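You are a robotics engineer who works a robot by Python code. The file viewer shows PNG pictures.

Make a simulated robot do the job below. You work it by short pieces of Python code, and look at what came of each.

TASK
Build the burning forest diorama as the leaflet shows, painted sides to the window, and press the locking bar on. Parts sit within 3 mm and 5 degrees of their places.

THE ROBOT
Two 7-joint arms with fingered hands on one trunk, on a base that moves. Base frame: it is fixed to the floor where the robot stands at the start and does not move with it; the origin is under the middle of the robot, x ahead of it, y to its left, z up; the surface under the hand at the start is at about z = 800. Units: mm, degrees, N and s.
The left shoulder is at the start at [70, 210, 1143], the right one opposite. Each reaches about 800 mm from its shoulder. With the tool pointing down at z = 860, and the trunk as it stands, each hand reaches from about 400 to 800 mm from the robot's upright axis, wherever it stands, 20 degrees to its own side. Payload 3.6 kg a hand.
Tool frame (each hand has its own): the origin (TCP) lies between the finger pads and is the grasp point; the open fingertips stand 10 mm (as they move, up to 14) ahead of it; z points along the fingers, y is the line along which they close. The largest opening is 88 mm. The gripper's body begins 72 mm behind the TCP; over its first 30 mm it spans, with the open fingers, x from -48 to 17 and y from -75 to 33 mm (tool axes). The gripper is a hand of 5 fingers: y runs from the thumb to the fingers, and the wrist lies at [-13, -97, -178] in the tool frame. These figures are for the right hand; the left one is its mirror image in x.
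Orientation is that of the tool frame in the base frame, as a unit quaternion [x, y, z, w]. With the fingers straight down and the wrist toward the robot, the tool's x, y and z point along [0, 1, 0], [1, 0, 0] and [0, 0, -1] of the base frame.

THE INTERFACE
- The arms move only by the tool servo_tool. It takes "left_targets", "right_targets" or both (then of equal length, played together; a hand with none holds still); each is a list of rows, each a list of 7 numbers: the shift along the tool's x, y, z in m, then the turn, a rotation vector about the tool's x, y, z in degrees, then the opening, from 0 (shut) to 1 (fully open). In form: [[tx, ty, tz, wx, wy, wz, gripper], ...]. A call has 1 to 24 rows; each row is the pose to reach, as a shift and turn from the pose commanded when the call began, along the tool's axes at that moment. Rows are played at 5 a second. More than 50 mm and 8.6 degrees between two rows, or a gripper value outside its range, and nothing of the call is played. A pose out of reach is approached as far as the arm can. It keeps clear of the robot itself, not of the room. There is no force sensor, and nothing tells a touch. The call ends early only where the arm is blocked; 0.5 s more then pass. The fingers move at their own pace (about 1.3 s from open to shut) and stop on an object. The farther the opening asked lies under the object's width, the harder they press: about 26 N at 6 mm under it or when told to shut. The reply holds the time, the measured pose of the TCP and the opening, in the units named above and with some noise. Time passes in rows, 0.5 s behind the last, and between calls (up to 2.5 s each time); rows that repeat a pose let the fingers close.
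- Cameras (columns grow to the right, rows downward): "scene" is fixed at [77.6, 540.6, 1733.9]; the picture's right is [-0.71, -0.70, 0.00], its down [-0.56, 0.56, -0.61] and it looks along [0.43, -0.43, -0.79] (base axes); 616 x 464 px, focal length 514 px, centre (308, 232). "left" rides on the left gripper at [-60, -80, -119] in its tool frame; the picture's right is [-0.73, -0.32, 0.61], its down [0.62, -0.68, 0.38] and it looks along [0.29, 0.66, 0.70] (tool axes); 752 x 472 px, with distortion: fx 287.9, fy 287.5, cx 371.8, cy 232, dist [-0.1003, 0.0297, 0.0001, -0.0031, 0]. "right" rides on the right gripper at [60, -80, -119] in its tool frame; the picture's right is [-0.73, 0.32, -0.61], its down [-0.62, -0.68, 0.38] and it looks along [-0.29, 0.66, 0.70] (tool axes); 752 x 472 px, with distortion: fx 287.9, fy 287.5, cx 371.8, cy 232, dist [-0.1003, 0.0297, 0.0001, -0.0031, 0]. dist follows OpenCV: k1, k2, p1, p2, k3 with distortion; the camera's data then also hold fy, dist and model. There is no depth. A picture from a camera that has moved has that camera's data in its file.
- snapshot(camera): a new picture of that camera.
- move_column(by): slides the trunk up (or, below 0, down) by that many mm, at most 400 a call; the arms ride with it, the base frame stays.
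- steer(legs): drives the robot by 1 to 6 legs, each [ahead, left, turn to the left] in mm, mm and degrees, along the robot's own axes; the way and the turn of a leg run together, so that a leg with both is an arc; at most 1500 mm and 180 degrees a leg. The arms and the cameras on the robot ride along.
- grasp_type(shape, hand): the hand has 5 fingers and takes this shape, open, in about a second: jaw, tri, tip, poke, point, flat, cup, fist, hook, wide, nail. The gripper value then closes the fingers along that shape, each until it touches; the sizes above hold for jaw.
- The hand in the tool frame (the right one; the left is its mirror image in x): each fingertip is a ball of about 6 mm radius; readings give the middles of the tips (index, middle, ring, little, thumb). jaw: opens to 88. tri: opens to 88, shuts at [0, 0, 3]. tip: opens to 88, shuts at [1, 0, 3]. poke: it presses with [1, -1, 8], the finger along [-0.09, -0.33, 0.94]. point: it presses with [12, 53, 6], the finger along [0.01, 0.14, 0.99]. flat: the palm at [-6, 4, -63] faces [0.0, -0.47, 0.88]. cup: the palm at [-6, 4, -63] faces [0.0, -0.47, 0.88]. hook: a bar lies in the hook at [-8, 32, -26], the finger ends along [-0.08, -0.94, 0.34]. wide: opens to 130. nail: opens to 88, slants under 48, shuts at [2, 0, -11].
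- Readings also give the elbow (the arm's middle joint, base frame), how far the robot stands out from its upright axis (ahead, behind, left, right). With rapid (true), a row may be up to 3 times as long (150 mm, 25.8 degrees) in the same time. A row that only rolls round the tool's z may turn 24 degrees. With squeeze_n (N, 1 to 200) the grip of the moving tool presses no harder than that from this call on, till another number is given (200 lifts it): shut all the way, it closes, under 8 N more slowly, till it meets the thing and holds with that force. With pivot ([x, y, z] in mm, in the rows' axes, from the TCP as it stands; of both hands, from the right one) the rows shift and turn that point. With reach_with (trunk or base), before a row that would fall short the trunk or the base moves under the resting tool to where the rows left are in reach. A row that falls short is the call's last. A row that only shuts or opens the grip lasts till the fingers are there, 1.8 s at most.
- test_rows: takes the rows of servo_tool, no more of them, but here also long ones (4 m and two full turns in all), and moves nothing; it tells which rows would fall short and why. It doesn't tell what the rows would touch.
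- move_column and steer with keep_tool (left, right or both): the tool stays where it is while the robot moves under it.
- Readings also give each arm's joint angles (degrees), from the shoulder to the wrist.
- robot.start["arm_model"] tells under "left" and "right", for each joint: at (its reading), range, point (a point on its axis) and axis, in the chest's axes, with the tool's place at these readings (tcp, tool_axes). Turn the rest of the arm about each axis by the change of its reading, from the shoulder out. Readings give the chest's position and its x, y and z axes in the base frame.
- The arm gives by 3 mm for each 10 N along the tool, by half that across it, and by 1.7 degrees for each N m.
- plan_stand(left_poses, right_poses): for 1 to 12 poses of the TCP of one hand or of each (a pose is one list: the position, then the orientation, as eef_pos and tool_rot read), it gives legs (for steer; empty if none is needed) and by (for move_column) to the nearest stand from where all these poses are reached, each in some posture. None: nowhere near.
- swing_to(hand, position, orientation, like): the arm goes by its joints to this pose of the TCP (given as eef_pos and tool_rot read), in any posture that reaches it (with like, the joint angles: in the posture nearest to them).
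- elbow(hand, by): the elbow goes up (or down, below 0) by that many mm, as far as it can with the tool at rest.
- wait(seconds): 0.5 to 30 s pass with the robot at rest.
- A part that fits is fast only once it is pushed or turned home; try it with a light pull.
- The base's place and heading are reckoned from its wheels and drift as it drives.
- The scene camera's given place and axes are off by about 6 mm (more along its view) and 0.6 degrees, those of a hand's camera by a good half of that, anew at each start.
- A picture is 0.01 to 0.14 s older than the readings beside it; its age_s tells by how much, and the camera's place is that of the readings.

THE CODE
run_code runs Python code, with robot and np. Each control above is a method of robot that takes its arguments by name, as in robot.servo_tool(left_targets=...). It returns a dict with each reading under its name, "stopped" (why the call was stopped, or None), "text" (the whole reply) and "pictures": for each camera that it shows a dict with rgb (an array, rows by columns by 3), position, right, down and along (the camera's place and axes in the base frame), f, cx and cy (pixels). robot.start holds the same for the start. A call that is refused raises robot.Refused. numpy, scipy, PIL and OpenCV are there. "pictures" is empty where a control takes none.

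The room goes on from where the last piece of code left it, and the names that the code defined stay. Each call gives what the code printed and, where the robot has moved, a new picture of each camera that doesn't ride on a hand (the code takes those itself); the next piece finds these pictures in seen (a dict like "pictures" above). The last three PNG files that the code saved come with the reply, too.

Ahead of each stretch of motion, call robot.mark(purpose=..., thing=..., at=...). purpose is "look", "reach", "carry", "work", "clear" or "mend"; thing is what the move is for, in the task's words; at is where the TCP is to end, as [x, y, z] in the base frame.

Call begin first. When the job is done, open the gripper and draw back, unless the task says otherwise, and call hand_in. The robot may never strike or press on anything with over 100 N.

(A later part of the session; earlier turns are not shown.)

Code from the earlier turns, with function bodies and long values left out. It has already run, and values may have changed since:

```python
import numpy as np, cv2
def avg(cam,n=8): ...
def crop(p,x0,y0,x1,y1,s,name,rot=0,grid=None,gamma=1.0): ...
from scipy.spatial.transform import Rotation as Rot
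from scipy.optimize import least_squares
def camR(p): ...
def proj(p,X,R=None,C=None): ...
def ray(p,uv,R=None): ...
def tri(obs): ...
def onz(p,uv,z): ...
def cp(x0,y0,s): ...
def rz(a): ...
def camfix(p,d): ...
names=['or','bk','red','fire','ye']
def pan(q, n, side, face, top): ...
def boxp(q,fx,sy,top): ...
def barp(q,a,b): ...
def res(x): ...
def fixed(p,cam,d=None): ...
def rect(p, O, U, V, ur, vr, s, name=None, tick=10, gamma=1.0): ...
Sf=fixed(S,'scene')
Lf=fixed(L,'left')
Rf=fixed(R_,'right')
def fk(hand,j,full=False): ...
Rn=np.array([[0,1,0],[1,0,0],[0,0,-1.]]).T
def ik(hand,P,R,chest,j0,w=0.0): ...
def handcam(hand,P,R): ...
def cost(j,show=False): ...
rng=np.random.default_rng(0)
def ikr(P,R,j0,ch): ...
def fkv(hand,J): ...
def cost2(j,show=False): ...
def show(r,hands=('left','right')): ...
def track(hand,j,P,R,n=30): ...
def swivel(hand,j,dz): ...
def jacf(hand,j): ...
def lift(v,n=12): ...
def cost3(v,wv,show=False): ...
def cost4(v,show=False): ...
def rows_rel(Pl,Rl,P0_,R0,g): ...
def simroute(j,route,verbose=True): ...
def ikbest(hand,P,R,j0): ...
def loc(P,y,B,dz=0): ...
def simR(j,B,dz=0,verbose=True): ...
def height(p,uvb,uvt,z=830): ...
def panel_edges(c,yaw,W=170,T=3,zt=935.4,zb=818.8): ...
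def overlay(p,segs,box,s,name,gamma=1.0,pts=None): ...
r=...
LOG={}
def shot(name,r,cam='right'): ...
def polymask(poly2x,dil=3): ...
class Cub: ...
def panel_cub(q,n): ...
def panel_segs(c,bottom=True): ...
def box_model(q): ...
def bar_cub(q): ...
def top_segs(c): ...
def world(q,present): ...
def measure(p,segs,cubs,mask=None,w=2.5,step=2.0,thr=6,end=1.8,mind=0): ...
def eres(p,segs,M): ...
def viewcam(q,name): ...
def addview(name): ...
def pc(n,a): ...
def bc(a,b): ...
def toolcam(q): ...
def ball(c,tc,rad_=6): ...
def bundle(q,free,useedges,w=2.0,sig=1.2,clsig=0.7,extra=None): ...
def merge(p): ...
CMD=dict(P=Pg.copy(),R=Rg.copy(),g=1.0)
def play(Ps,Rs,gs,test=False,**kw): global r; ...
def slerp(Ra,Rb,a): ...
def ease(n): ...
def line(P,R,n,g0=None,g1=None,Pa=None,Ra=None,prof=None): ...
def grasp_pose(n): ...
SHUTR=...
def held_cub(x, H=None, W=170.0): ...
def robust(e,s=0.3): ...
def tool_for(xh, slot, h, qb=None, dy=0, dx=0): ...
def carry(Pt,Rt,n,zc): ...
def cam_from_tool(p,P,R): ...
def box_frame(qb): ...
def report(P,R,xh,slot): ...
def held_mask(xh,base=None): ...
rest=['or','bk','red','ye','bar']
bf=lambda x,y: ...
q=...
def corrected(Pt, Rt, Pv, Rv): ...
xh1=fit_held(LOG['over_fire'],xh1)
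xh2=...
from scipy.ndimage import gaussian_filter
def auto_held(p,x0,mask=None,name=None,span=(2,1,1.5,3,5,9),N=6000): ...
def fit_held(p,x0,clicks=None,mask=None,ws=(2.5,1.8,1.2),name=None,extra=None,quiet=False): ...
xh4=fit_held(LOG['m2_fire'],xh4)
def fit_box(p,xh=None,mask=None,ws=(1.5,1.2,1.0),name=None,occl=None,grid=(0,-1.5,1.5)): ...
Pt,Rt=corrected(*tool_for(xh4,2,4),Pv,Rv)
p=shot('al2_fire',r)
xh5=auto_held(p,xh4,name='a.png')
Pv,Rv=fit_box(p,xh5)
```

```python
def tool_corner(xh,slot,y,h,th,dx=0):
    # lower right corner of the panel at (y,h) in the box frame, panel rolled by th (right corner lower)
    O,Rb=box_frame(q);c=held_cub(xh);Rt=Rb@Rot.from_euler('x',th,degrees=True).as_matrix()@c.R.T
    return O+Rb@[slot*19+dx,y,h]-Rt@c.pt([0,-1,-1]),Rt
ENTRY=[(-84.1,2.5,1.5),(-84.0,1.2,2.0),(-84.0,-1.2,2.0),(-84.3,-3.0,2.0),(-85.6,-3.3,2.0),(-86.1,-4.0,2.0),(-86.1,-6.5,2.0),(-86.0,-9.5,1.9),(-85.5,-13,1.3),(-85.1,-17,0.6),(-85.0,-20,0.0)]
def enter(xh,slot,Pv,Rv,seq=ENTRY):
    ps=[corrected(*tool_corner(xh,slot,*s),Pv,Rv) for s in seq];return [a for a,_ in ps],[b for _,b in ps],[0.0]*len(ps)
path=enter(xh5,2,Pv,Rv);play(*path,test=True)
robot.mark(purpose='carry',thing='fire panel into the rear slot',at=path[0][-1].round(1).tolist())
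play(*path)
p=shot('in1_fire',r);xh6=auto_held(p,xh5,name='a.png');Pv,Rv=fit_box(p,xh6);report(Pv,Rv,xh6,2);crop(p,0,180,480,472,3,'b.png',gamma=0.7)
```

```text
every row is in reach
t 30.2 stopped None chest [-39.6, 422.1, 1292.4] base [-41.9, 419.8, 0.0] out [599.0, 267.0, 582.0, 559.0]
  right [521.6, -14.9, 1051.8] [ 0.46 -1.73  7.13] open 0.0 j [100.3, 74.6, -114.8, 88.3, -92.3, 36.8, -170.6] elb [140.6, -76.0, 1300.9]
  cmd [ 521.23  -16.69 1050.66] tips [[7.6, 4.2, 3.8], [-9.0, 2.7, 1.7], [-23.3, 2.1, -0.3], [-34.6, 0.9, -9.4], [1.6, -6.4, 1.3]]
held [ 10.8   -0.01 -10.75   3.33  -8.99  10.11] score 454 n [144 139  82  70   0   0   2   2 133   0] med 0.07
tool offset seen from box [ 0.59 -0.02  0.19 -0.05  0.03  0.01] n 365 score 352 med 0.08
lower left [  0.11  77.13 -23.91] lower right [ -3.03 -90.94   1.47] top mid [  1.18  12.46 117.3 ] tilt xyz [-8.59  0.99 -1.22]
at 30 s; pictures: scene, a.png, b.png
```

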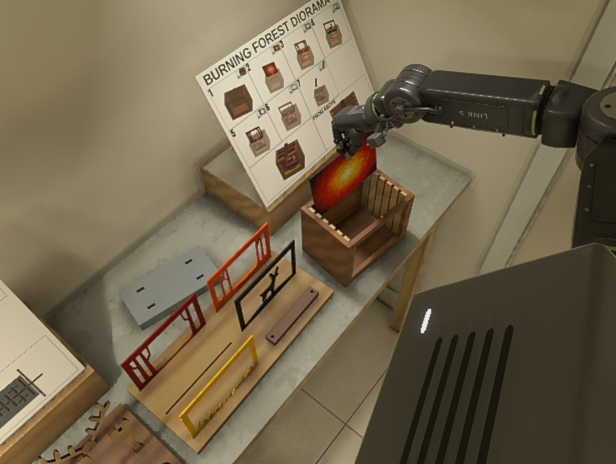

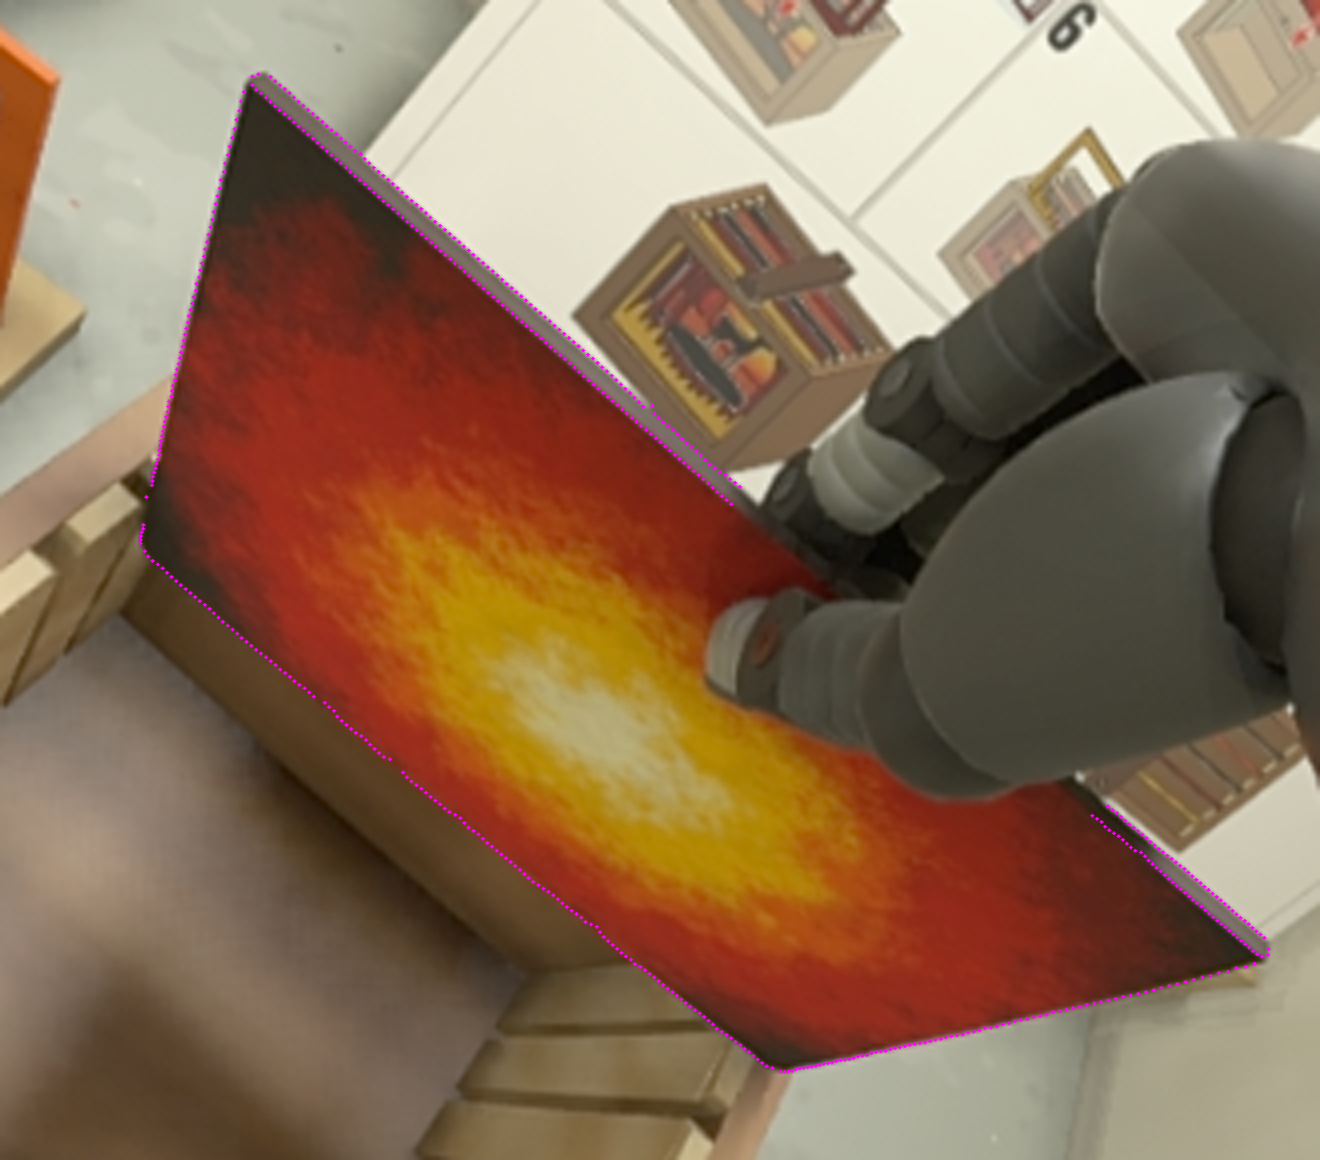

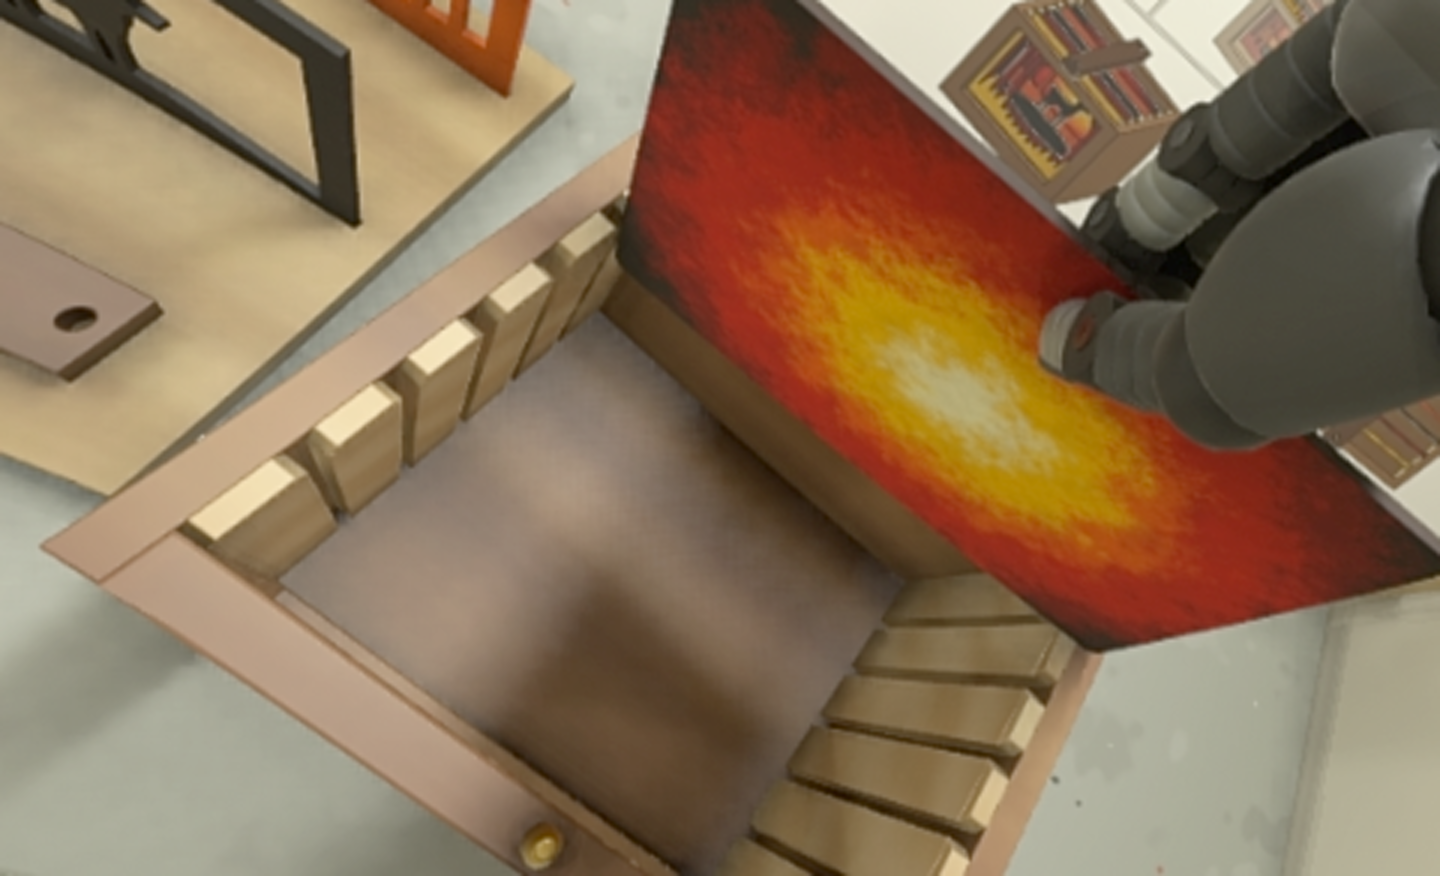

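```python
p=shot('in1b_fire',r);xh6=fit_held(p,xh6);Pv,Rv=fit_box(p,xh6);report(Pv,Rv,xh6,2)
def tool_cornerL(xh,slot,y,h,th,dx=0):
    # lower left corner at (y,h) in the box frame, left corner lower by th degrees
    O,Rb=box_frame(q);c=held_cub(xh);Rt=Rb@Rot.from_euler('x',-th,degrees=True).as_matrix()@c.R.T
    return O+Rb@[slot*19+dx,y,h]-Rt@c.pt([0,1,-1]),Rt
jn=np.array(r['right_joint angles']);Pf,Rf_=fk('right',jn);ch=np.array(r['chest position'])
def pred(Pt,Rt,j=None):
    j=np.array(r['right_joint angles']) if j is None else j;Pf,Rf_=fk('right',j);return track('right',j,Pf+(Pt-CMD['P']),Rt@CMD['R'].T@Rf_,8)[-1]
for a in [(84,3,3),(85,-20,0),(85,-110,0)]:
    Pt,Rt=corrected(*tool_cornerL(xh6,2,*a),Pv,Rv);print(a,Pt,Rot.from_matrix(Rt@Rn.T).as_euler('xyz',degrees=True),pred(Pt,Rt).round(0),[pred(Pt,Rt,swivel('right',jn,dz))[6].round(0) for dz in(-120,-60,-30,40,80)])
for B_ in [(0,-40,0),(0,-60,0),(0,0,8),(0,-30,5)]:
    Pt,Rt=corrected(*tool_cornerL(xh6,2,84,3,3),Pv,Rv);c0=np.array([-41.9,419.8,0]);Pl=rz(-B_[2])@(Pt-c0-[B_[0],B_[1],0])+c0
    print(B_,pred(Pl,rz(-B_[2])@Rt).round(0))
```

```text
held [ 10.81  -0.01 -10.75   3.34  -8.99  10.12] score 454 n [144 139  82  69   0   0   2   2 132   0] med 0.06
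tool offset seen from box [ 0.59 -0.03  0.2  -0.05  0.03  0.01] n 364 score 352 med 0.08
lower left [  0.11  77.13 -23.91] lower right [ -3.03 -90.93   1.47] top mid [  1.18  12.46 117.31] tilt xyz [-8.59  0.99 -1.22]
(84, 3, 3) [ 520.29  -22.05 1069.69] [ 5.53 -3.54  7.93] [ 100.   76. -112.   86.  -80.   37. -181.] [np.float64(-183.0), np.float64(-180.0), np.float64(-180.0), np.float64(-185.0), np.float64(-191.0)]
(85, -20, 0) [ 520.1   -27.34 1041.94] [ 8.49 -4.05  7.74] [  95.   76. -111.   82.  -71.   33. -189.] [np.float64(-187.0), np.float64(-186.0), np.float64(-187.0), np.float64(-194.0), np.float64(-199.0)]
(85, -110, 0) [520.07 -27.36 951.94] [ 8.49 -4.05  7.74] [  79.   70. -109.   74.  -59.   22. -203.] [np.float64(-195.0), np.float64(-194.0), np.float64(-197.0), np.float64(-209.0), np.float64(-213.0)]
(0, -40, 0) [ 101.   75. -113.   92.  -89.   37. -169.]
(0, -60, 0) [ 102.   75. -114.   95.  -94.   37. -163.]
(0, 0, 8) [ 103.   91. -112.   90.  -83.   40. -182.]
(0, -30, 5) [ 103.   85. -113.   94.  -89.   39. -172.]
at 30 s; pictures: none, as the robot has not moved
```

```python
keyp=[('now over',*corrected(*tool_cornerL(xh6,2,85,3,0),Pv,Rv)),('now in',*corrected(*tool_cornerL(xh6,2,85,-115,0),Pv,Rv))]
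for n,P,y in [('or',[566,229,931],7.5),('or up',[566,229,1090],7.5),('in2',[500,-16,950],2),('bk',[498,220,931],7.5),('red',[540,428,931],7.5),('red up',[540,428,1090],7.5),('in4',[461,-15,950],2),('ye',[404,410,931],7.5),('ye up',[404,410,1090],7.5),('in5',[442,-14,950],2),('bar',[439,212,830],7.5),('put',[480,-15,955],-92)]:
    keyp.append((n,np.array(P,float),rz(y)@Rn))
print([k[0] for k in keyp])
for dy,dz in [(0,0),(0,-100),(0,-170),(-50,0),(-50,-100),(-50,-170),(-100,0),(-100,-100),(-130,-50)]:
    o=[]
    for n,P,R in keyp:
        best=max([ikbest('right',P-ch-[0,dy,dz],R,j_) for j_ in([90,40,-110,100,-125,50,-110],[50,70,-70,90,-110,45,-150])],key=lambda t:t[2]-t[1]);o.append(round(best[2]-best[1]))
    print(dy,dz,o)
```

```text
['now over', 'now in', 'or', 'or up', 'in2', 'bk', 'red', 'red up', 'in4', 'ye', 'ye up', 'in5', 'bar', 'put']
0 0 [-24, -28, 31, 27, 19, 20, 28, 22, 24, 15, 18, 26, 1, 6]
0 -100 [-22, -24, 31, 22, 13, 26, 23, 21, 15, 16, 19, 16, 12, 1]
0 -170 [-22, -23, 26, 19, 10, 22, 22, 19, 12, 18, 18, 12, 21, -23]
-50 0 [1, -4, 28, 25, 34, 18, 27, 21, 35, 15, 19, 32, -4, 5]
-50 -100 [2, 1, 28, 22, 25, 23, 22, 20, 28, 17, 20, 29, 11, 0]
-50 -170 [2, 2, 25, 19, 21, 21, 21, 19, 23, 19, 19, 23, 20, -25]
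-100 0 [16, 22, 28, 24, 32, 19, 18, 20, 27, 15, 19, 24, 0, 5]
-100 -100 [13, 17, 26, 21, 31, 22, 21, 19, 29, 17, 20, 25, 12, 0]
-130 -50 [22, 29, 29, 22, 33, 23, 15, 16, 30, 15, 19, 25, 7, 2]
at 30 s; pictures: none, as the robot has not moved
```

```python
Pt=CMD['P']+[0,1.0,38]
robot.mark(purpose='mend',thing='fire panel (caught on the rim)',at=Pt.round(1).tolist())
play(*line(Pt,CMD['R'],5))
r=robot.steer(legs=[[0,-120,0]],keep_tool='right');show(r)
p=shot('st_fire',r);xh7=auto_held(p,xh6,name='a.png')
c=cam_from_tool(p,merge(p)['Pm'],merge(p)['Rm']);overlay(c,world(q,rest)[0],(0,100,480,472),3,'b.png',gamma=0.7)
```

```text
t 31.7 stopped None chest [-38.7, 419.4, 1292.9] base [-41.9, 419.8, 0.0] out [600.0, 267.0, 581.0, 561.0]
  right [522.2, -15.8, 1089.0] [ 0.55 -1.66  7.12] open 0.0 j [103.8, 75.8, -112.0, 89.7, -91.7, 43.0, -171.1] elb [132.6, -79.5, 1307.3]
  cmd [ 521.23  -15.69 1088.66] tips [[5.7, 3.2, 4.3], [-8.5, 1.3, 1.9], [-23.3, 2.1, -0.3], [-34.6, 0.9, -9.4], [1.1, -7.1, 1.7]]
t 34.9 stopped None chest [-38.6, 305.2, 1294.3] base [-39.7, 305.7, 0.3] out [600.0, 267.0, 582.0, 554.0]
  left [386.0, 711.8, 1074.2] [-0.16  0.16  0.4 ] open 87.7 j [-36.4, 75.7, 35.8, 123.6, 63.1, -61.7, 28.1] elb [8.3, 815.9, 1232.4]
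  right [522.1, -8.9, 1090.4] [ 0.31 -1.56  7.05] open 0.0 j [103.8, 68.2, -112.4, 104.5, -111.0, 46.8, -140.3] elb [169.7, -181.8, 1318.6]
held [ 10.17  -1.04 -10.31   2.76 -10.51   8.67] score 470 n [145 136  80  76   0   0   2   2 132   0] med 0.05
at 35 s; pictures: scene, a.png, b.png
```

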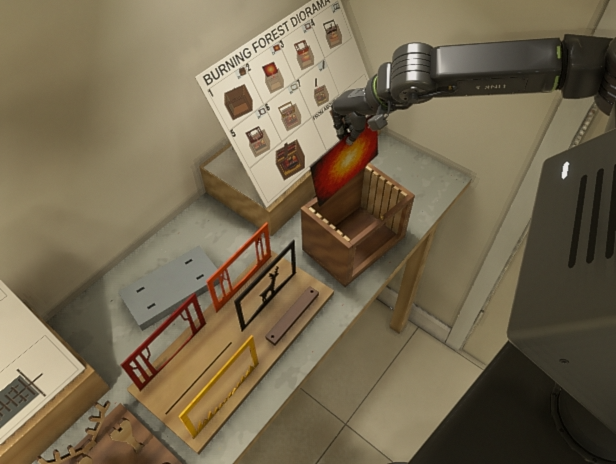

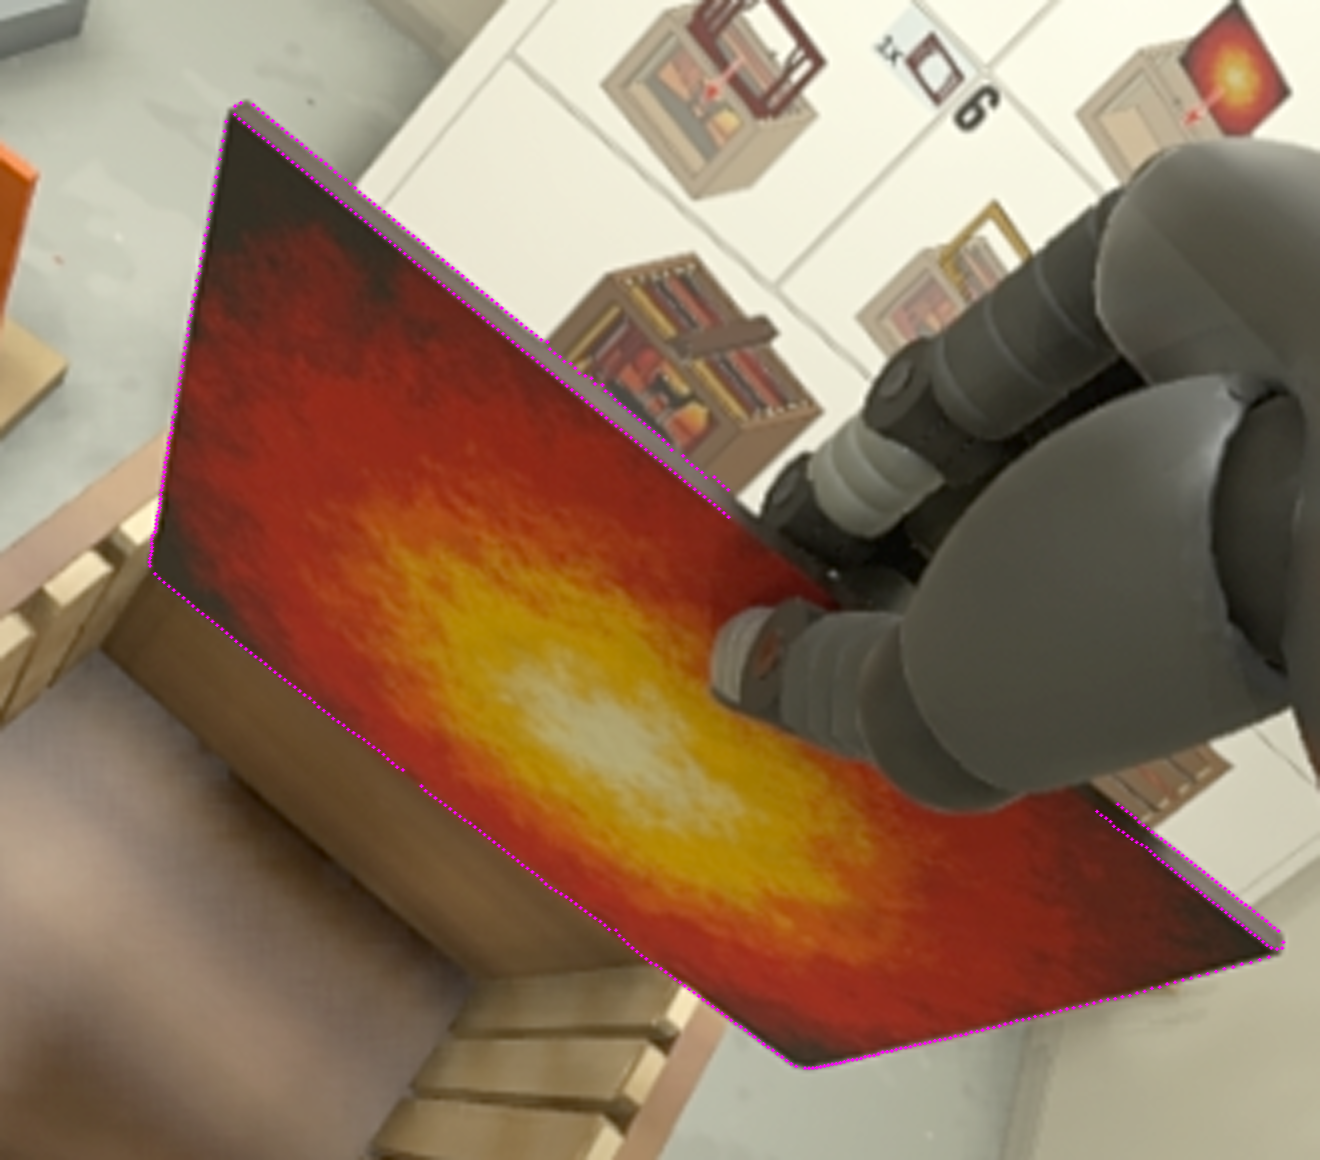

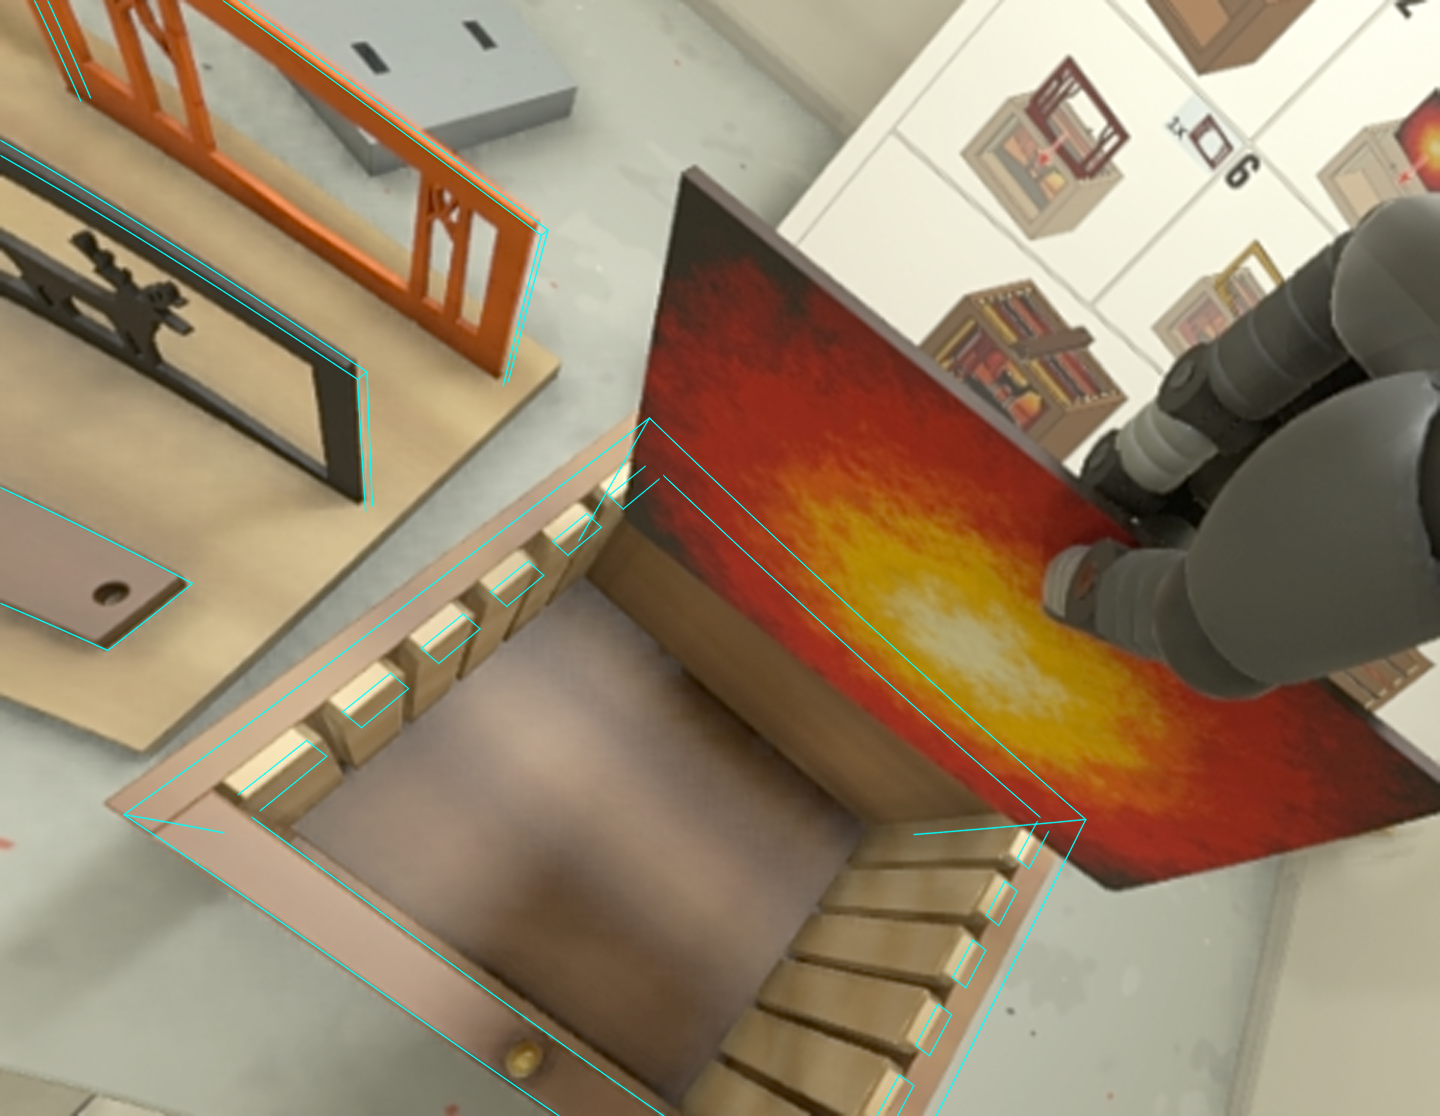

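```python
def shift_world(q,dx,dy,dth,c0=(480,-15)):
    q=dict(q);R=rz(dth)[:2,:2];c0=np.array(c0,float)
    for kx,ky in [('bx','by'),('barx','bary')]+[(n+'_x',n+'_y') for n in names]:
        q[kx],q[ky]=R@(np.array([q[kx],q[ky]])-c0)+c0+[dx,dy]
    for k in('byaw','ryaw','baryaw'): q[k]+=dth
    return q
def fit_drift(p,present,mask,x0):
    m=merge(p);c=cam_from_tool(p,m['Pm'],m['Rm']);best=None
    for ox,oy in [(a,b) for a in(0,-1.5,1.5) for b in(0,-1.5,1.5)]:
        x=np.array(x0,float)+[ox,oy,0]
        for w in(2,1.5,1):
            sg,cb=world(shift_world(q,*x),present);M=measure(c,sg,cb,mask,w=w)
            x=least_squares(lambda x:robust(eres(c,world(shift_world(q,*x),present)[0],M)),x,max_nfev=10).x
        e=eres(c,world(shift_world(q,*x),present)[0],M);sc=np.exp(-(e/0.3)**2).sum()
        if best is None or sc>best[0]: best=(sc,x,np.median(abs(e)),len(e))
    print('drift',best);return best[1]
p=shot('st2_fire',r);xh7=fit_held(p,xh7)
q_old=dict(q);d=fit_drift(p,rest,held_mask(xh7),[0,4,0]);q=shift_world(q,*d)
m=merge(p);CMD.update(P=m['Pm'].copy(),R=m['Rm'].copy())
Pv,Rv=fit_box(p,xh7);report(Pv,Rv,xh7,2)
Pt,Rt=corrected(*tool_cornerL(xh7,2,83.8,3,2.5),Pv,Rv);print(Pt-CMD['P'],Rot.from_matrix(Rt@CMD['R'].T).as_rotvec(degrees=True),pred(Pt,Rt).round(0))
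robot.mark(purpose='carry',thing='fire panel',at=Pt.round(1).tolist())
play(*line(Pt,Rt,6))
p=shot('al3_fire',r);xh8=auto_held(p,xh7,span=(1,1,1,1,2,3),N=1500);Pv,Rv=fit_box(p,xh8);report(Pv,Rv,xh8,2);crop(p,0,180,480,472,3,'b.png',gamma=0.7)
```

```text
held [ 10.17  -1.04 -10.31   2.76 -10.51   8.67] score 470 n [145 136  80  76   0   0   2   2 132   0] med 0.06
drift (np.float64(677.5672509769972), array([ 0.3 ,  3.83, -0.05]), np.float64(0.12811468386834995), 1061)
tool offset seen from box [ 0.25  0.05 -0.46 -0.    0.03  0.01] n 361 score 356 med 0.05
lower left [-0.74 73.68 10.98] lower right [  0.06 -93.64  41.02] top mid [  0.68  13.   153.95] tilt xyz [-10.18   0.49   0.19]
[ -0.87  -6.97 -18.56] [ 7.66 -0.74 -0.22] [ 100.   71. -113.  102. -105.   38. -145.]
t 36.5 stopped None chest [-38.9, 306.1, 1293.4] base [-39.8, 305.8, 0.3] out [599.0, 267.0, 581.0, 559.0]
  right [521.3, -18.2, 1070.1] [ 7.71 -2.97  6.63] open 0.0 j [100.0, 70.8, -112.1, 101.7, -104.6, 38.2, -144.9] elb [157.2, -185.0, 1305.4]
  cmd [ 521.47  -16.81 1070.98] tips [[5.7, 3.2, 4.3], [-8.5, 1.3, 1.9], [-23.3, 2.1, -0.3], [-34.6, 0.9, -9.4], [1.1, -7.1, 1.7]]
held [ 10.33  -1.07 -10.12   2.6  -11.3    8.68] score 453 n [140 137  80  76   0   0   2   2 129   0] med 0.06
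tool offset seen from box [ 0.58  1.05 -0.7  -0.01  0.02  0.  ] n 324 score 315 med 0.07
lower left [ 0.42 81.24  0.71] lower right [  0.48 -88.46  10.77] top mid [  0.35   4.08 135.51] tilt xyz [-3.39 -0.04  0.02]
at 37 s; pictures: scene, b.png
```

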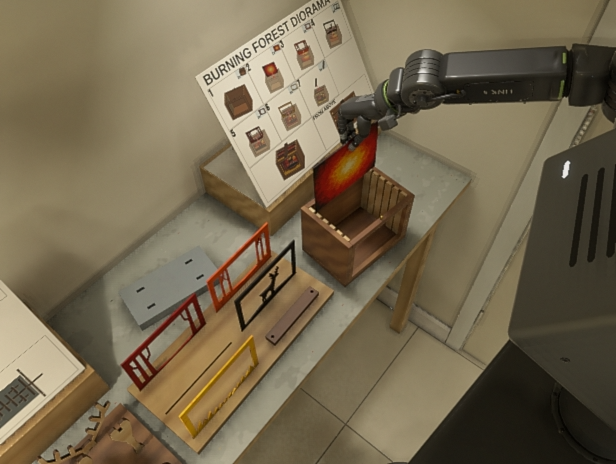

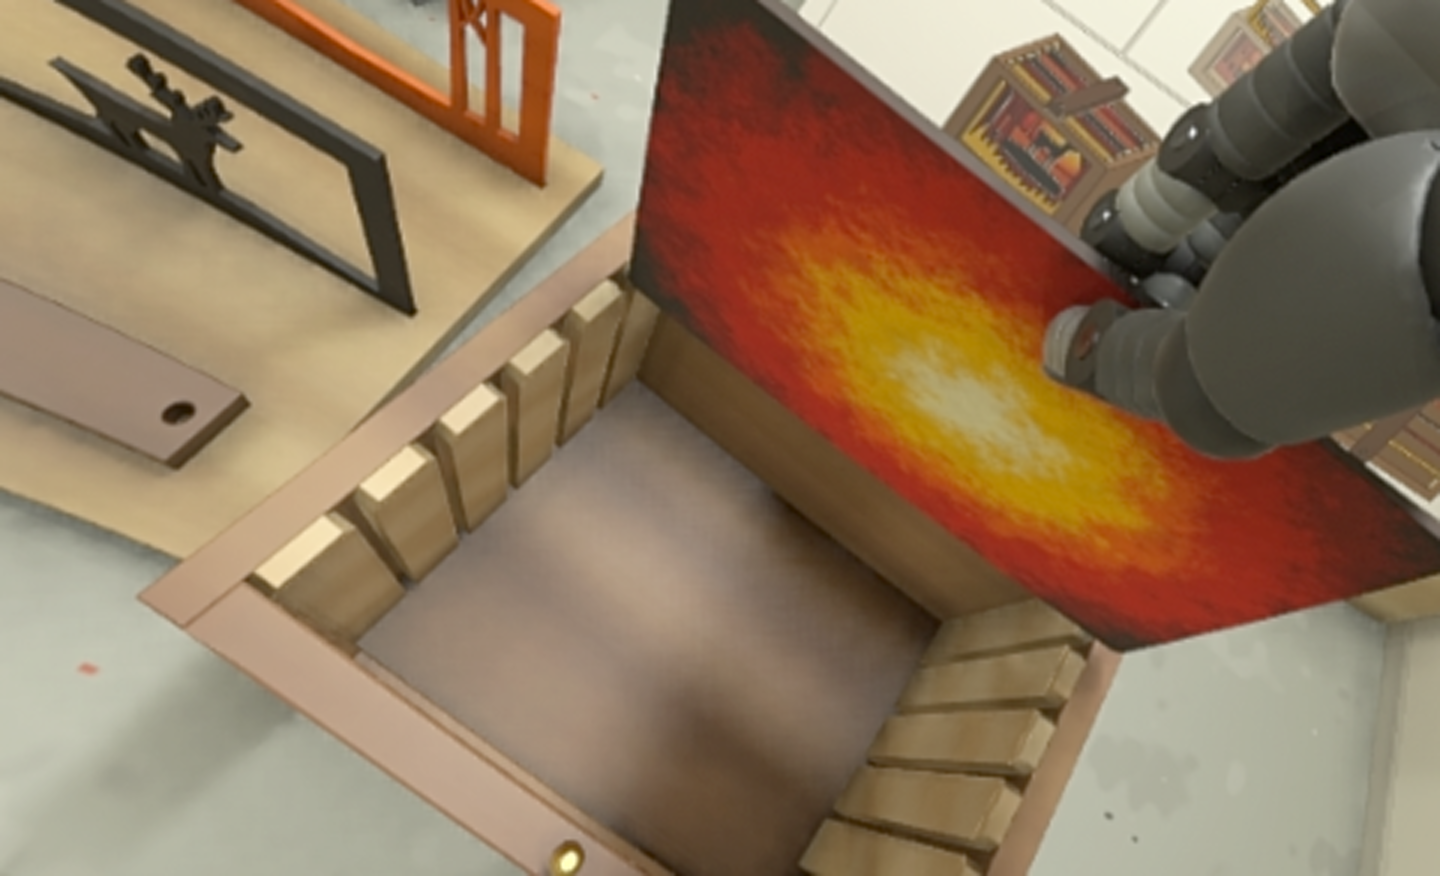

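```python
p=shot('al3b_fire',r);xh8=fit_held(p,xh8);Pv,Rv=fit_box(p,xh8,grid=(0,1));report(Pv,Rv,xh8,2)
ENTRYL=[(82.0,-1.0,3.2),(82.8,-3.0,3.0),(84.5,-4.0,3.0),(86.0,-4.5,3.0),(86.3,-6.0,3.0),(86.2,-9.0,3.0),(86.0,-12.0,2.8),(85.8,-14,2.5)]
def enterL(xh,slot,Pv,Rv,seq):
    ps=[corrected(*tool_cornerL(xh,slot,*s),Pv,Rv) for s in seq];return [a for a,_ in ps],[b for _,b in ps],[0.0]*len(ps)
path=enterL(xh8,2,Pv,Rv,ENTRYL)
robot.mark(purpose='carry',thing='fire panel into the rear slot',at=path[0][-1].round(1).tolist())
play(*path)
p=shot('in2_fire',r);xh9=auto_held(p,xh8,span=(2,1,2,1,3,3),N=2000);Pv,Rv=fit_box(p,xh9);report(Pv,Rv,xh9,2);crop(p,0,180,480,472,3,'b.png',gamma=0.7)
```

```text
held [ 10.33  -1.07 -10.12   2.6  -11.29   8.68] score 451 n [140 137  80  76   0   0   2   2 130   0] med 0.06
tool offset seen from box [ 0.59  1.05 -0.71 -0.01  0.02  0.  ] n 324 score 316 med 0.07
lower left [ 0.42 81.24  0.71] lower right [  0.48 -88.46  10.76] top mid [  0.35   4.08 135.51] tilt xyz [-3.39 -0.04  0.02]
t 38.5 stopped None chest [-38.9, 306.1, 1293.4] base [-39.8, 305.8, 0.3] out [598.0, 267.0, 581.0, 559.0]
  right [520.2, -15.3, 1053.1] [ 8.76 -3.27  6.5 ] open 0.0 j [97.8, 70.6, -112.4, 101.4, -106.0, 35.3, -143.6] elb [160.3, -185.4, 1299.4]
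  cmd [ 521.2   -14.16 1054.92] tips [[5.7, 3.2, 4.3], [-8.5, 1.3, 1.9], [-23.3, 2.1, -0.3], [-34.6, 0.9, -9.4], [1.1, -7.1, 1.7]]
held [ 10.6   -1.07 -10.09   2.41 -12.11   8.92] score 425 n [141 122  76  71   0   0   2   2 125   0] med 0.06
tool offset seen from box [ 0.66  1.03  0.61 -0.02  0.01  0.03] n 344 score 349 med 0.08
lower left [  0.49  84.78 -14.31] lower right [ -0.35 -84.95  -4.86] top mid [ -0.81   7.15 120.21] tilt xyz [-3.19 -0.4  -0.26]
at 38 s; pictures: scene, b.png
```

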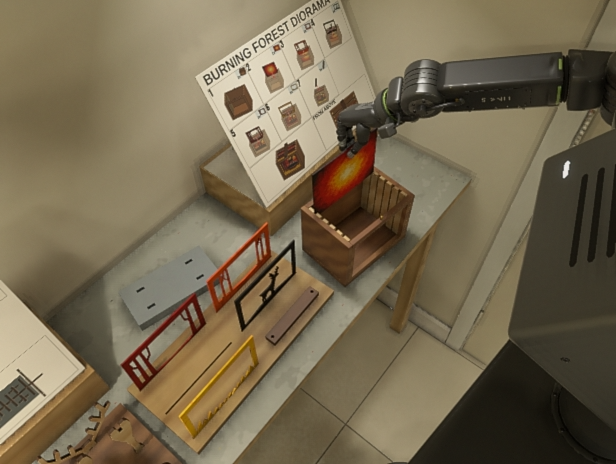

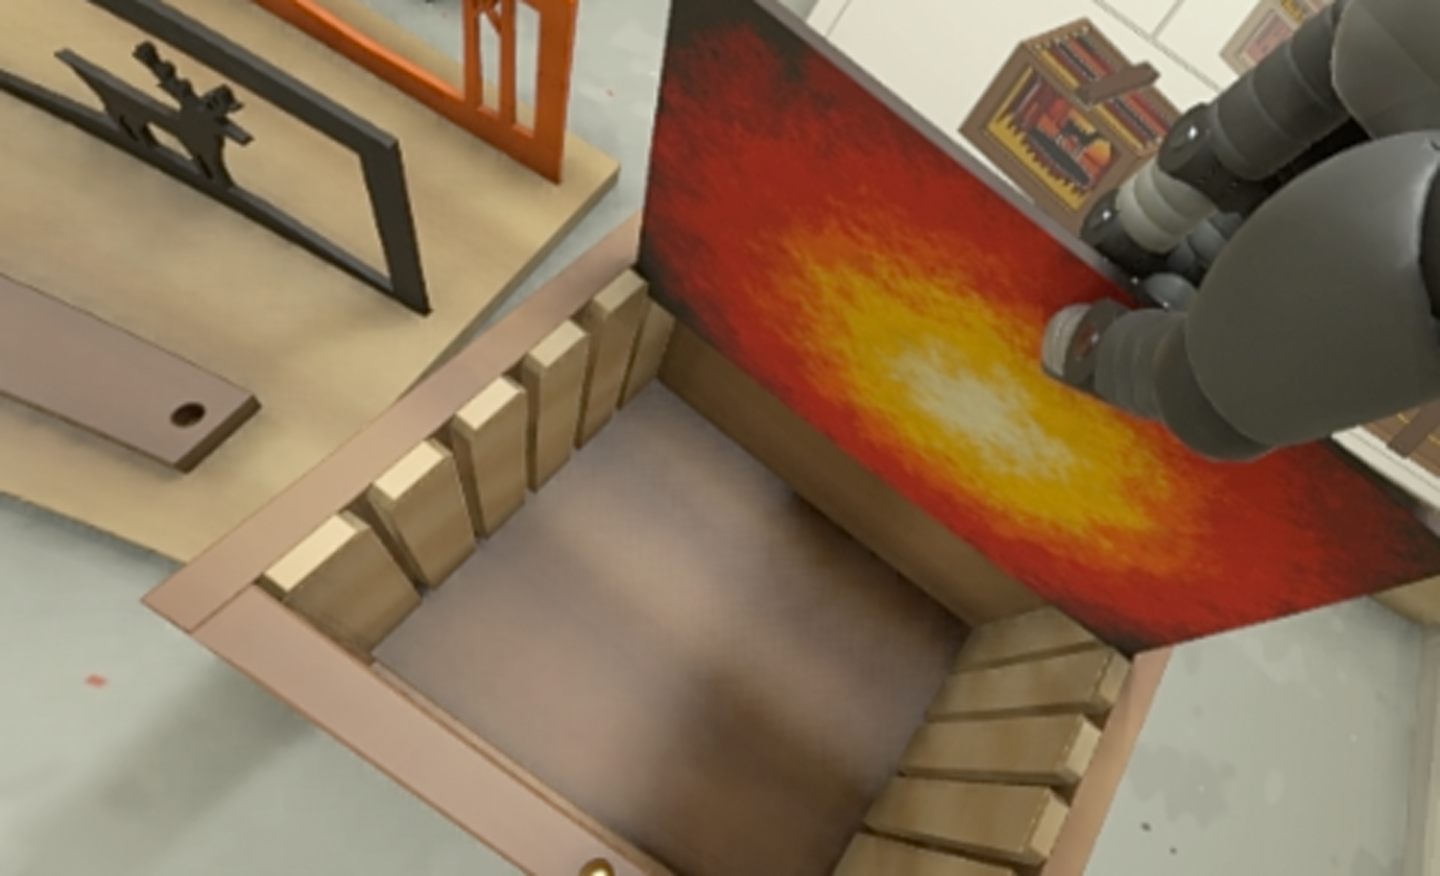

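```python
def descend(xh,slot,Pv,Rv,seq):
    O,Rb=box_frame(q);c=held_cub(xh);Ps=[];Rs=[]
    for h,th in seq:
        Rt=Rb@Rot.from_euler('x',-th,degrees=True).as_matrix()@c.R.T
        a,b=corrected(O+Rb@[slot*19,-0.05*th,h]-Rt@c.pt([0,0,-1]),Rt,Pv,Rv);Ps.append(a);Rs.append(b)
    return Ps,Rs,[0.0]*len(Ps)
path=descend(xh9,2,Pv,Rv,[(-11,2.2),(-14,1.1),(-19,0.3),(-27,0),(-38,0),(-52,0),(-67,0),(-82,0),(-95,0),(-104,0),(-109,0)])
print(path[0][-1],pred(path[0][-1],path[1][-1]).round(0));play(*path,test=True)
robot.mark(purpose='carry',thing='fire panel down its slot',at=path[0][-1].round(1).tolist())
play(*path)
p=shot('dn_fire',r);crop(p,0,0,752,472,2,'a.png',gamma=0.75)
```

```text
[521.71 -20.67 955.23] [  86.   65. -116.   91. -107.   18. -144.]
every row is in reach
t 41.0 stopped None chest [-38.7, 306.1, 1293.7] base [-39.8, 305.8, 0.3] out [599.0, 267.0, 581.0, 546.0]
  right [522.3, -21.3, 954.4] [11.94 -3.19  6.35] open 0.3 j [85.2, 65.3, -115.8, 91.1, -107.1, 18.7, -143.7] elb [180.8, -170.0, 1268.9]
  cmd [521.71 -20.67 955.23] tips [[4.0, 2.8, 3.8], [-8.7, 2.3, 0.8], [-23.3, 2.1, -0.3], [-34.6, 0.9, -9.4], [1.1, -7.1, 1.7]]
at 41 s; pictures: scene, a.png
```

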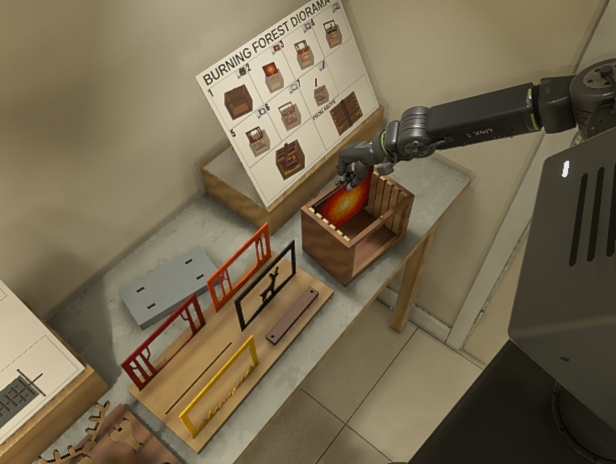

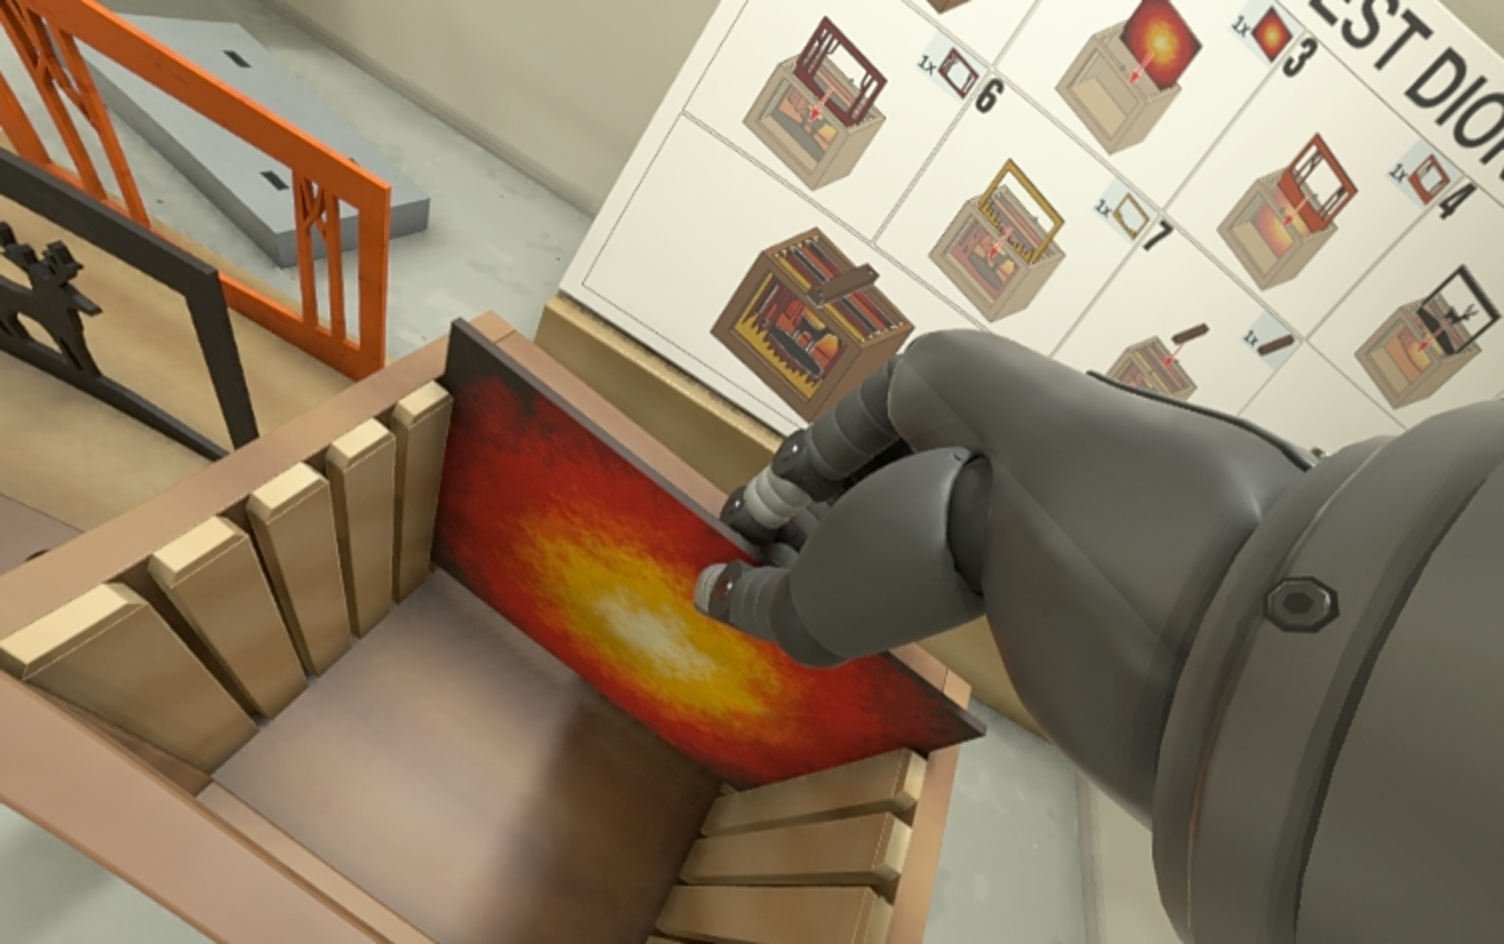

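```python
p=LOG['dn_fire'];xa=auto_held(p,xh9,span=(2,1,3,1,2,3),N=2000);Pv,Rv=fit_box(p,xa,grid=(0,1));report(Pv,Rv,xa,2)
c=cam_from_tool(p,Pv,Rv);O,Rb=box_frame(q)
for uv in [(256/2,728/2),(306/2,689/2),(353/2,641/2),(392/2,604/2)]:
    v=Rb.T@ray(c,np.array(uv)-0.5);C=Rb.T@(c['position']-O);print('rib foot',C+v*(79.5-C[1])/v[1])
# leaflet plane from three points
A=tri([(Sf,(266,207)),(Lf,(587,46)),(Rf,(222,227))])[0]+[1,-4,0];Bq=np.array([728.65,89.58,1066.1])+[1,-4,0];U=rz(6.5)@np.array([0,-1.,0]);V=Bq-A;V-=U*(U@V);V/=np.linalg.norm(V)
rect(c,A,U,-V,(0,450),(-330,0),3.6,'a.png',tick=0)
```

```text
held [ 10.58   0.9   -7.14   3.21 -11.25   8.12] score 315 n [133 133  66  19   0   0   0   2 121   0] med 0.11
tool offset seen from box [-0.19  0.73  0.27 -0.12 -0.06  0.04] n 533 score 392 med 0.21
lower left [  -0.03   87.28 -110.73] lower right [   1.99  -82.69 -112.74] top mid [ 2.74  0.78 18.25] tilt xyz [0.68 0.77 0.69]
rib foot [ -40.33   79.5  -121.87]
rib foot [ -22.29   79.5  -128.14]
rib foot [  -1.49   79.5  -122.34]
rib foot [  17.13   79.5  -120.39]
at 41 s; pictures: a.png
```

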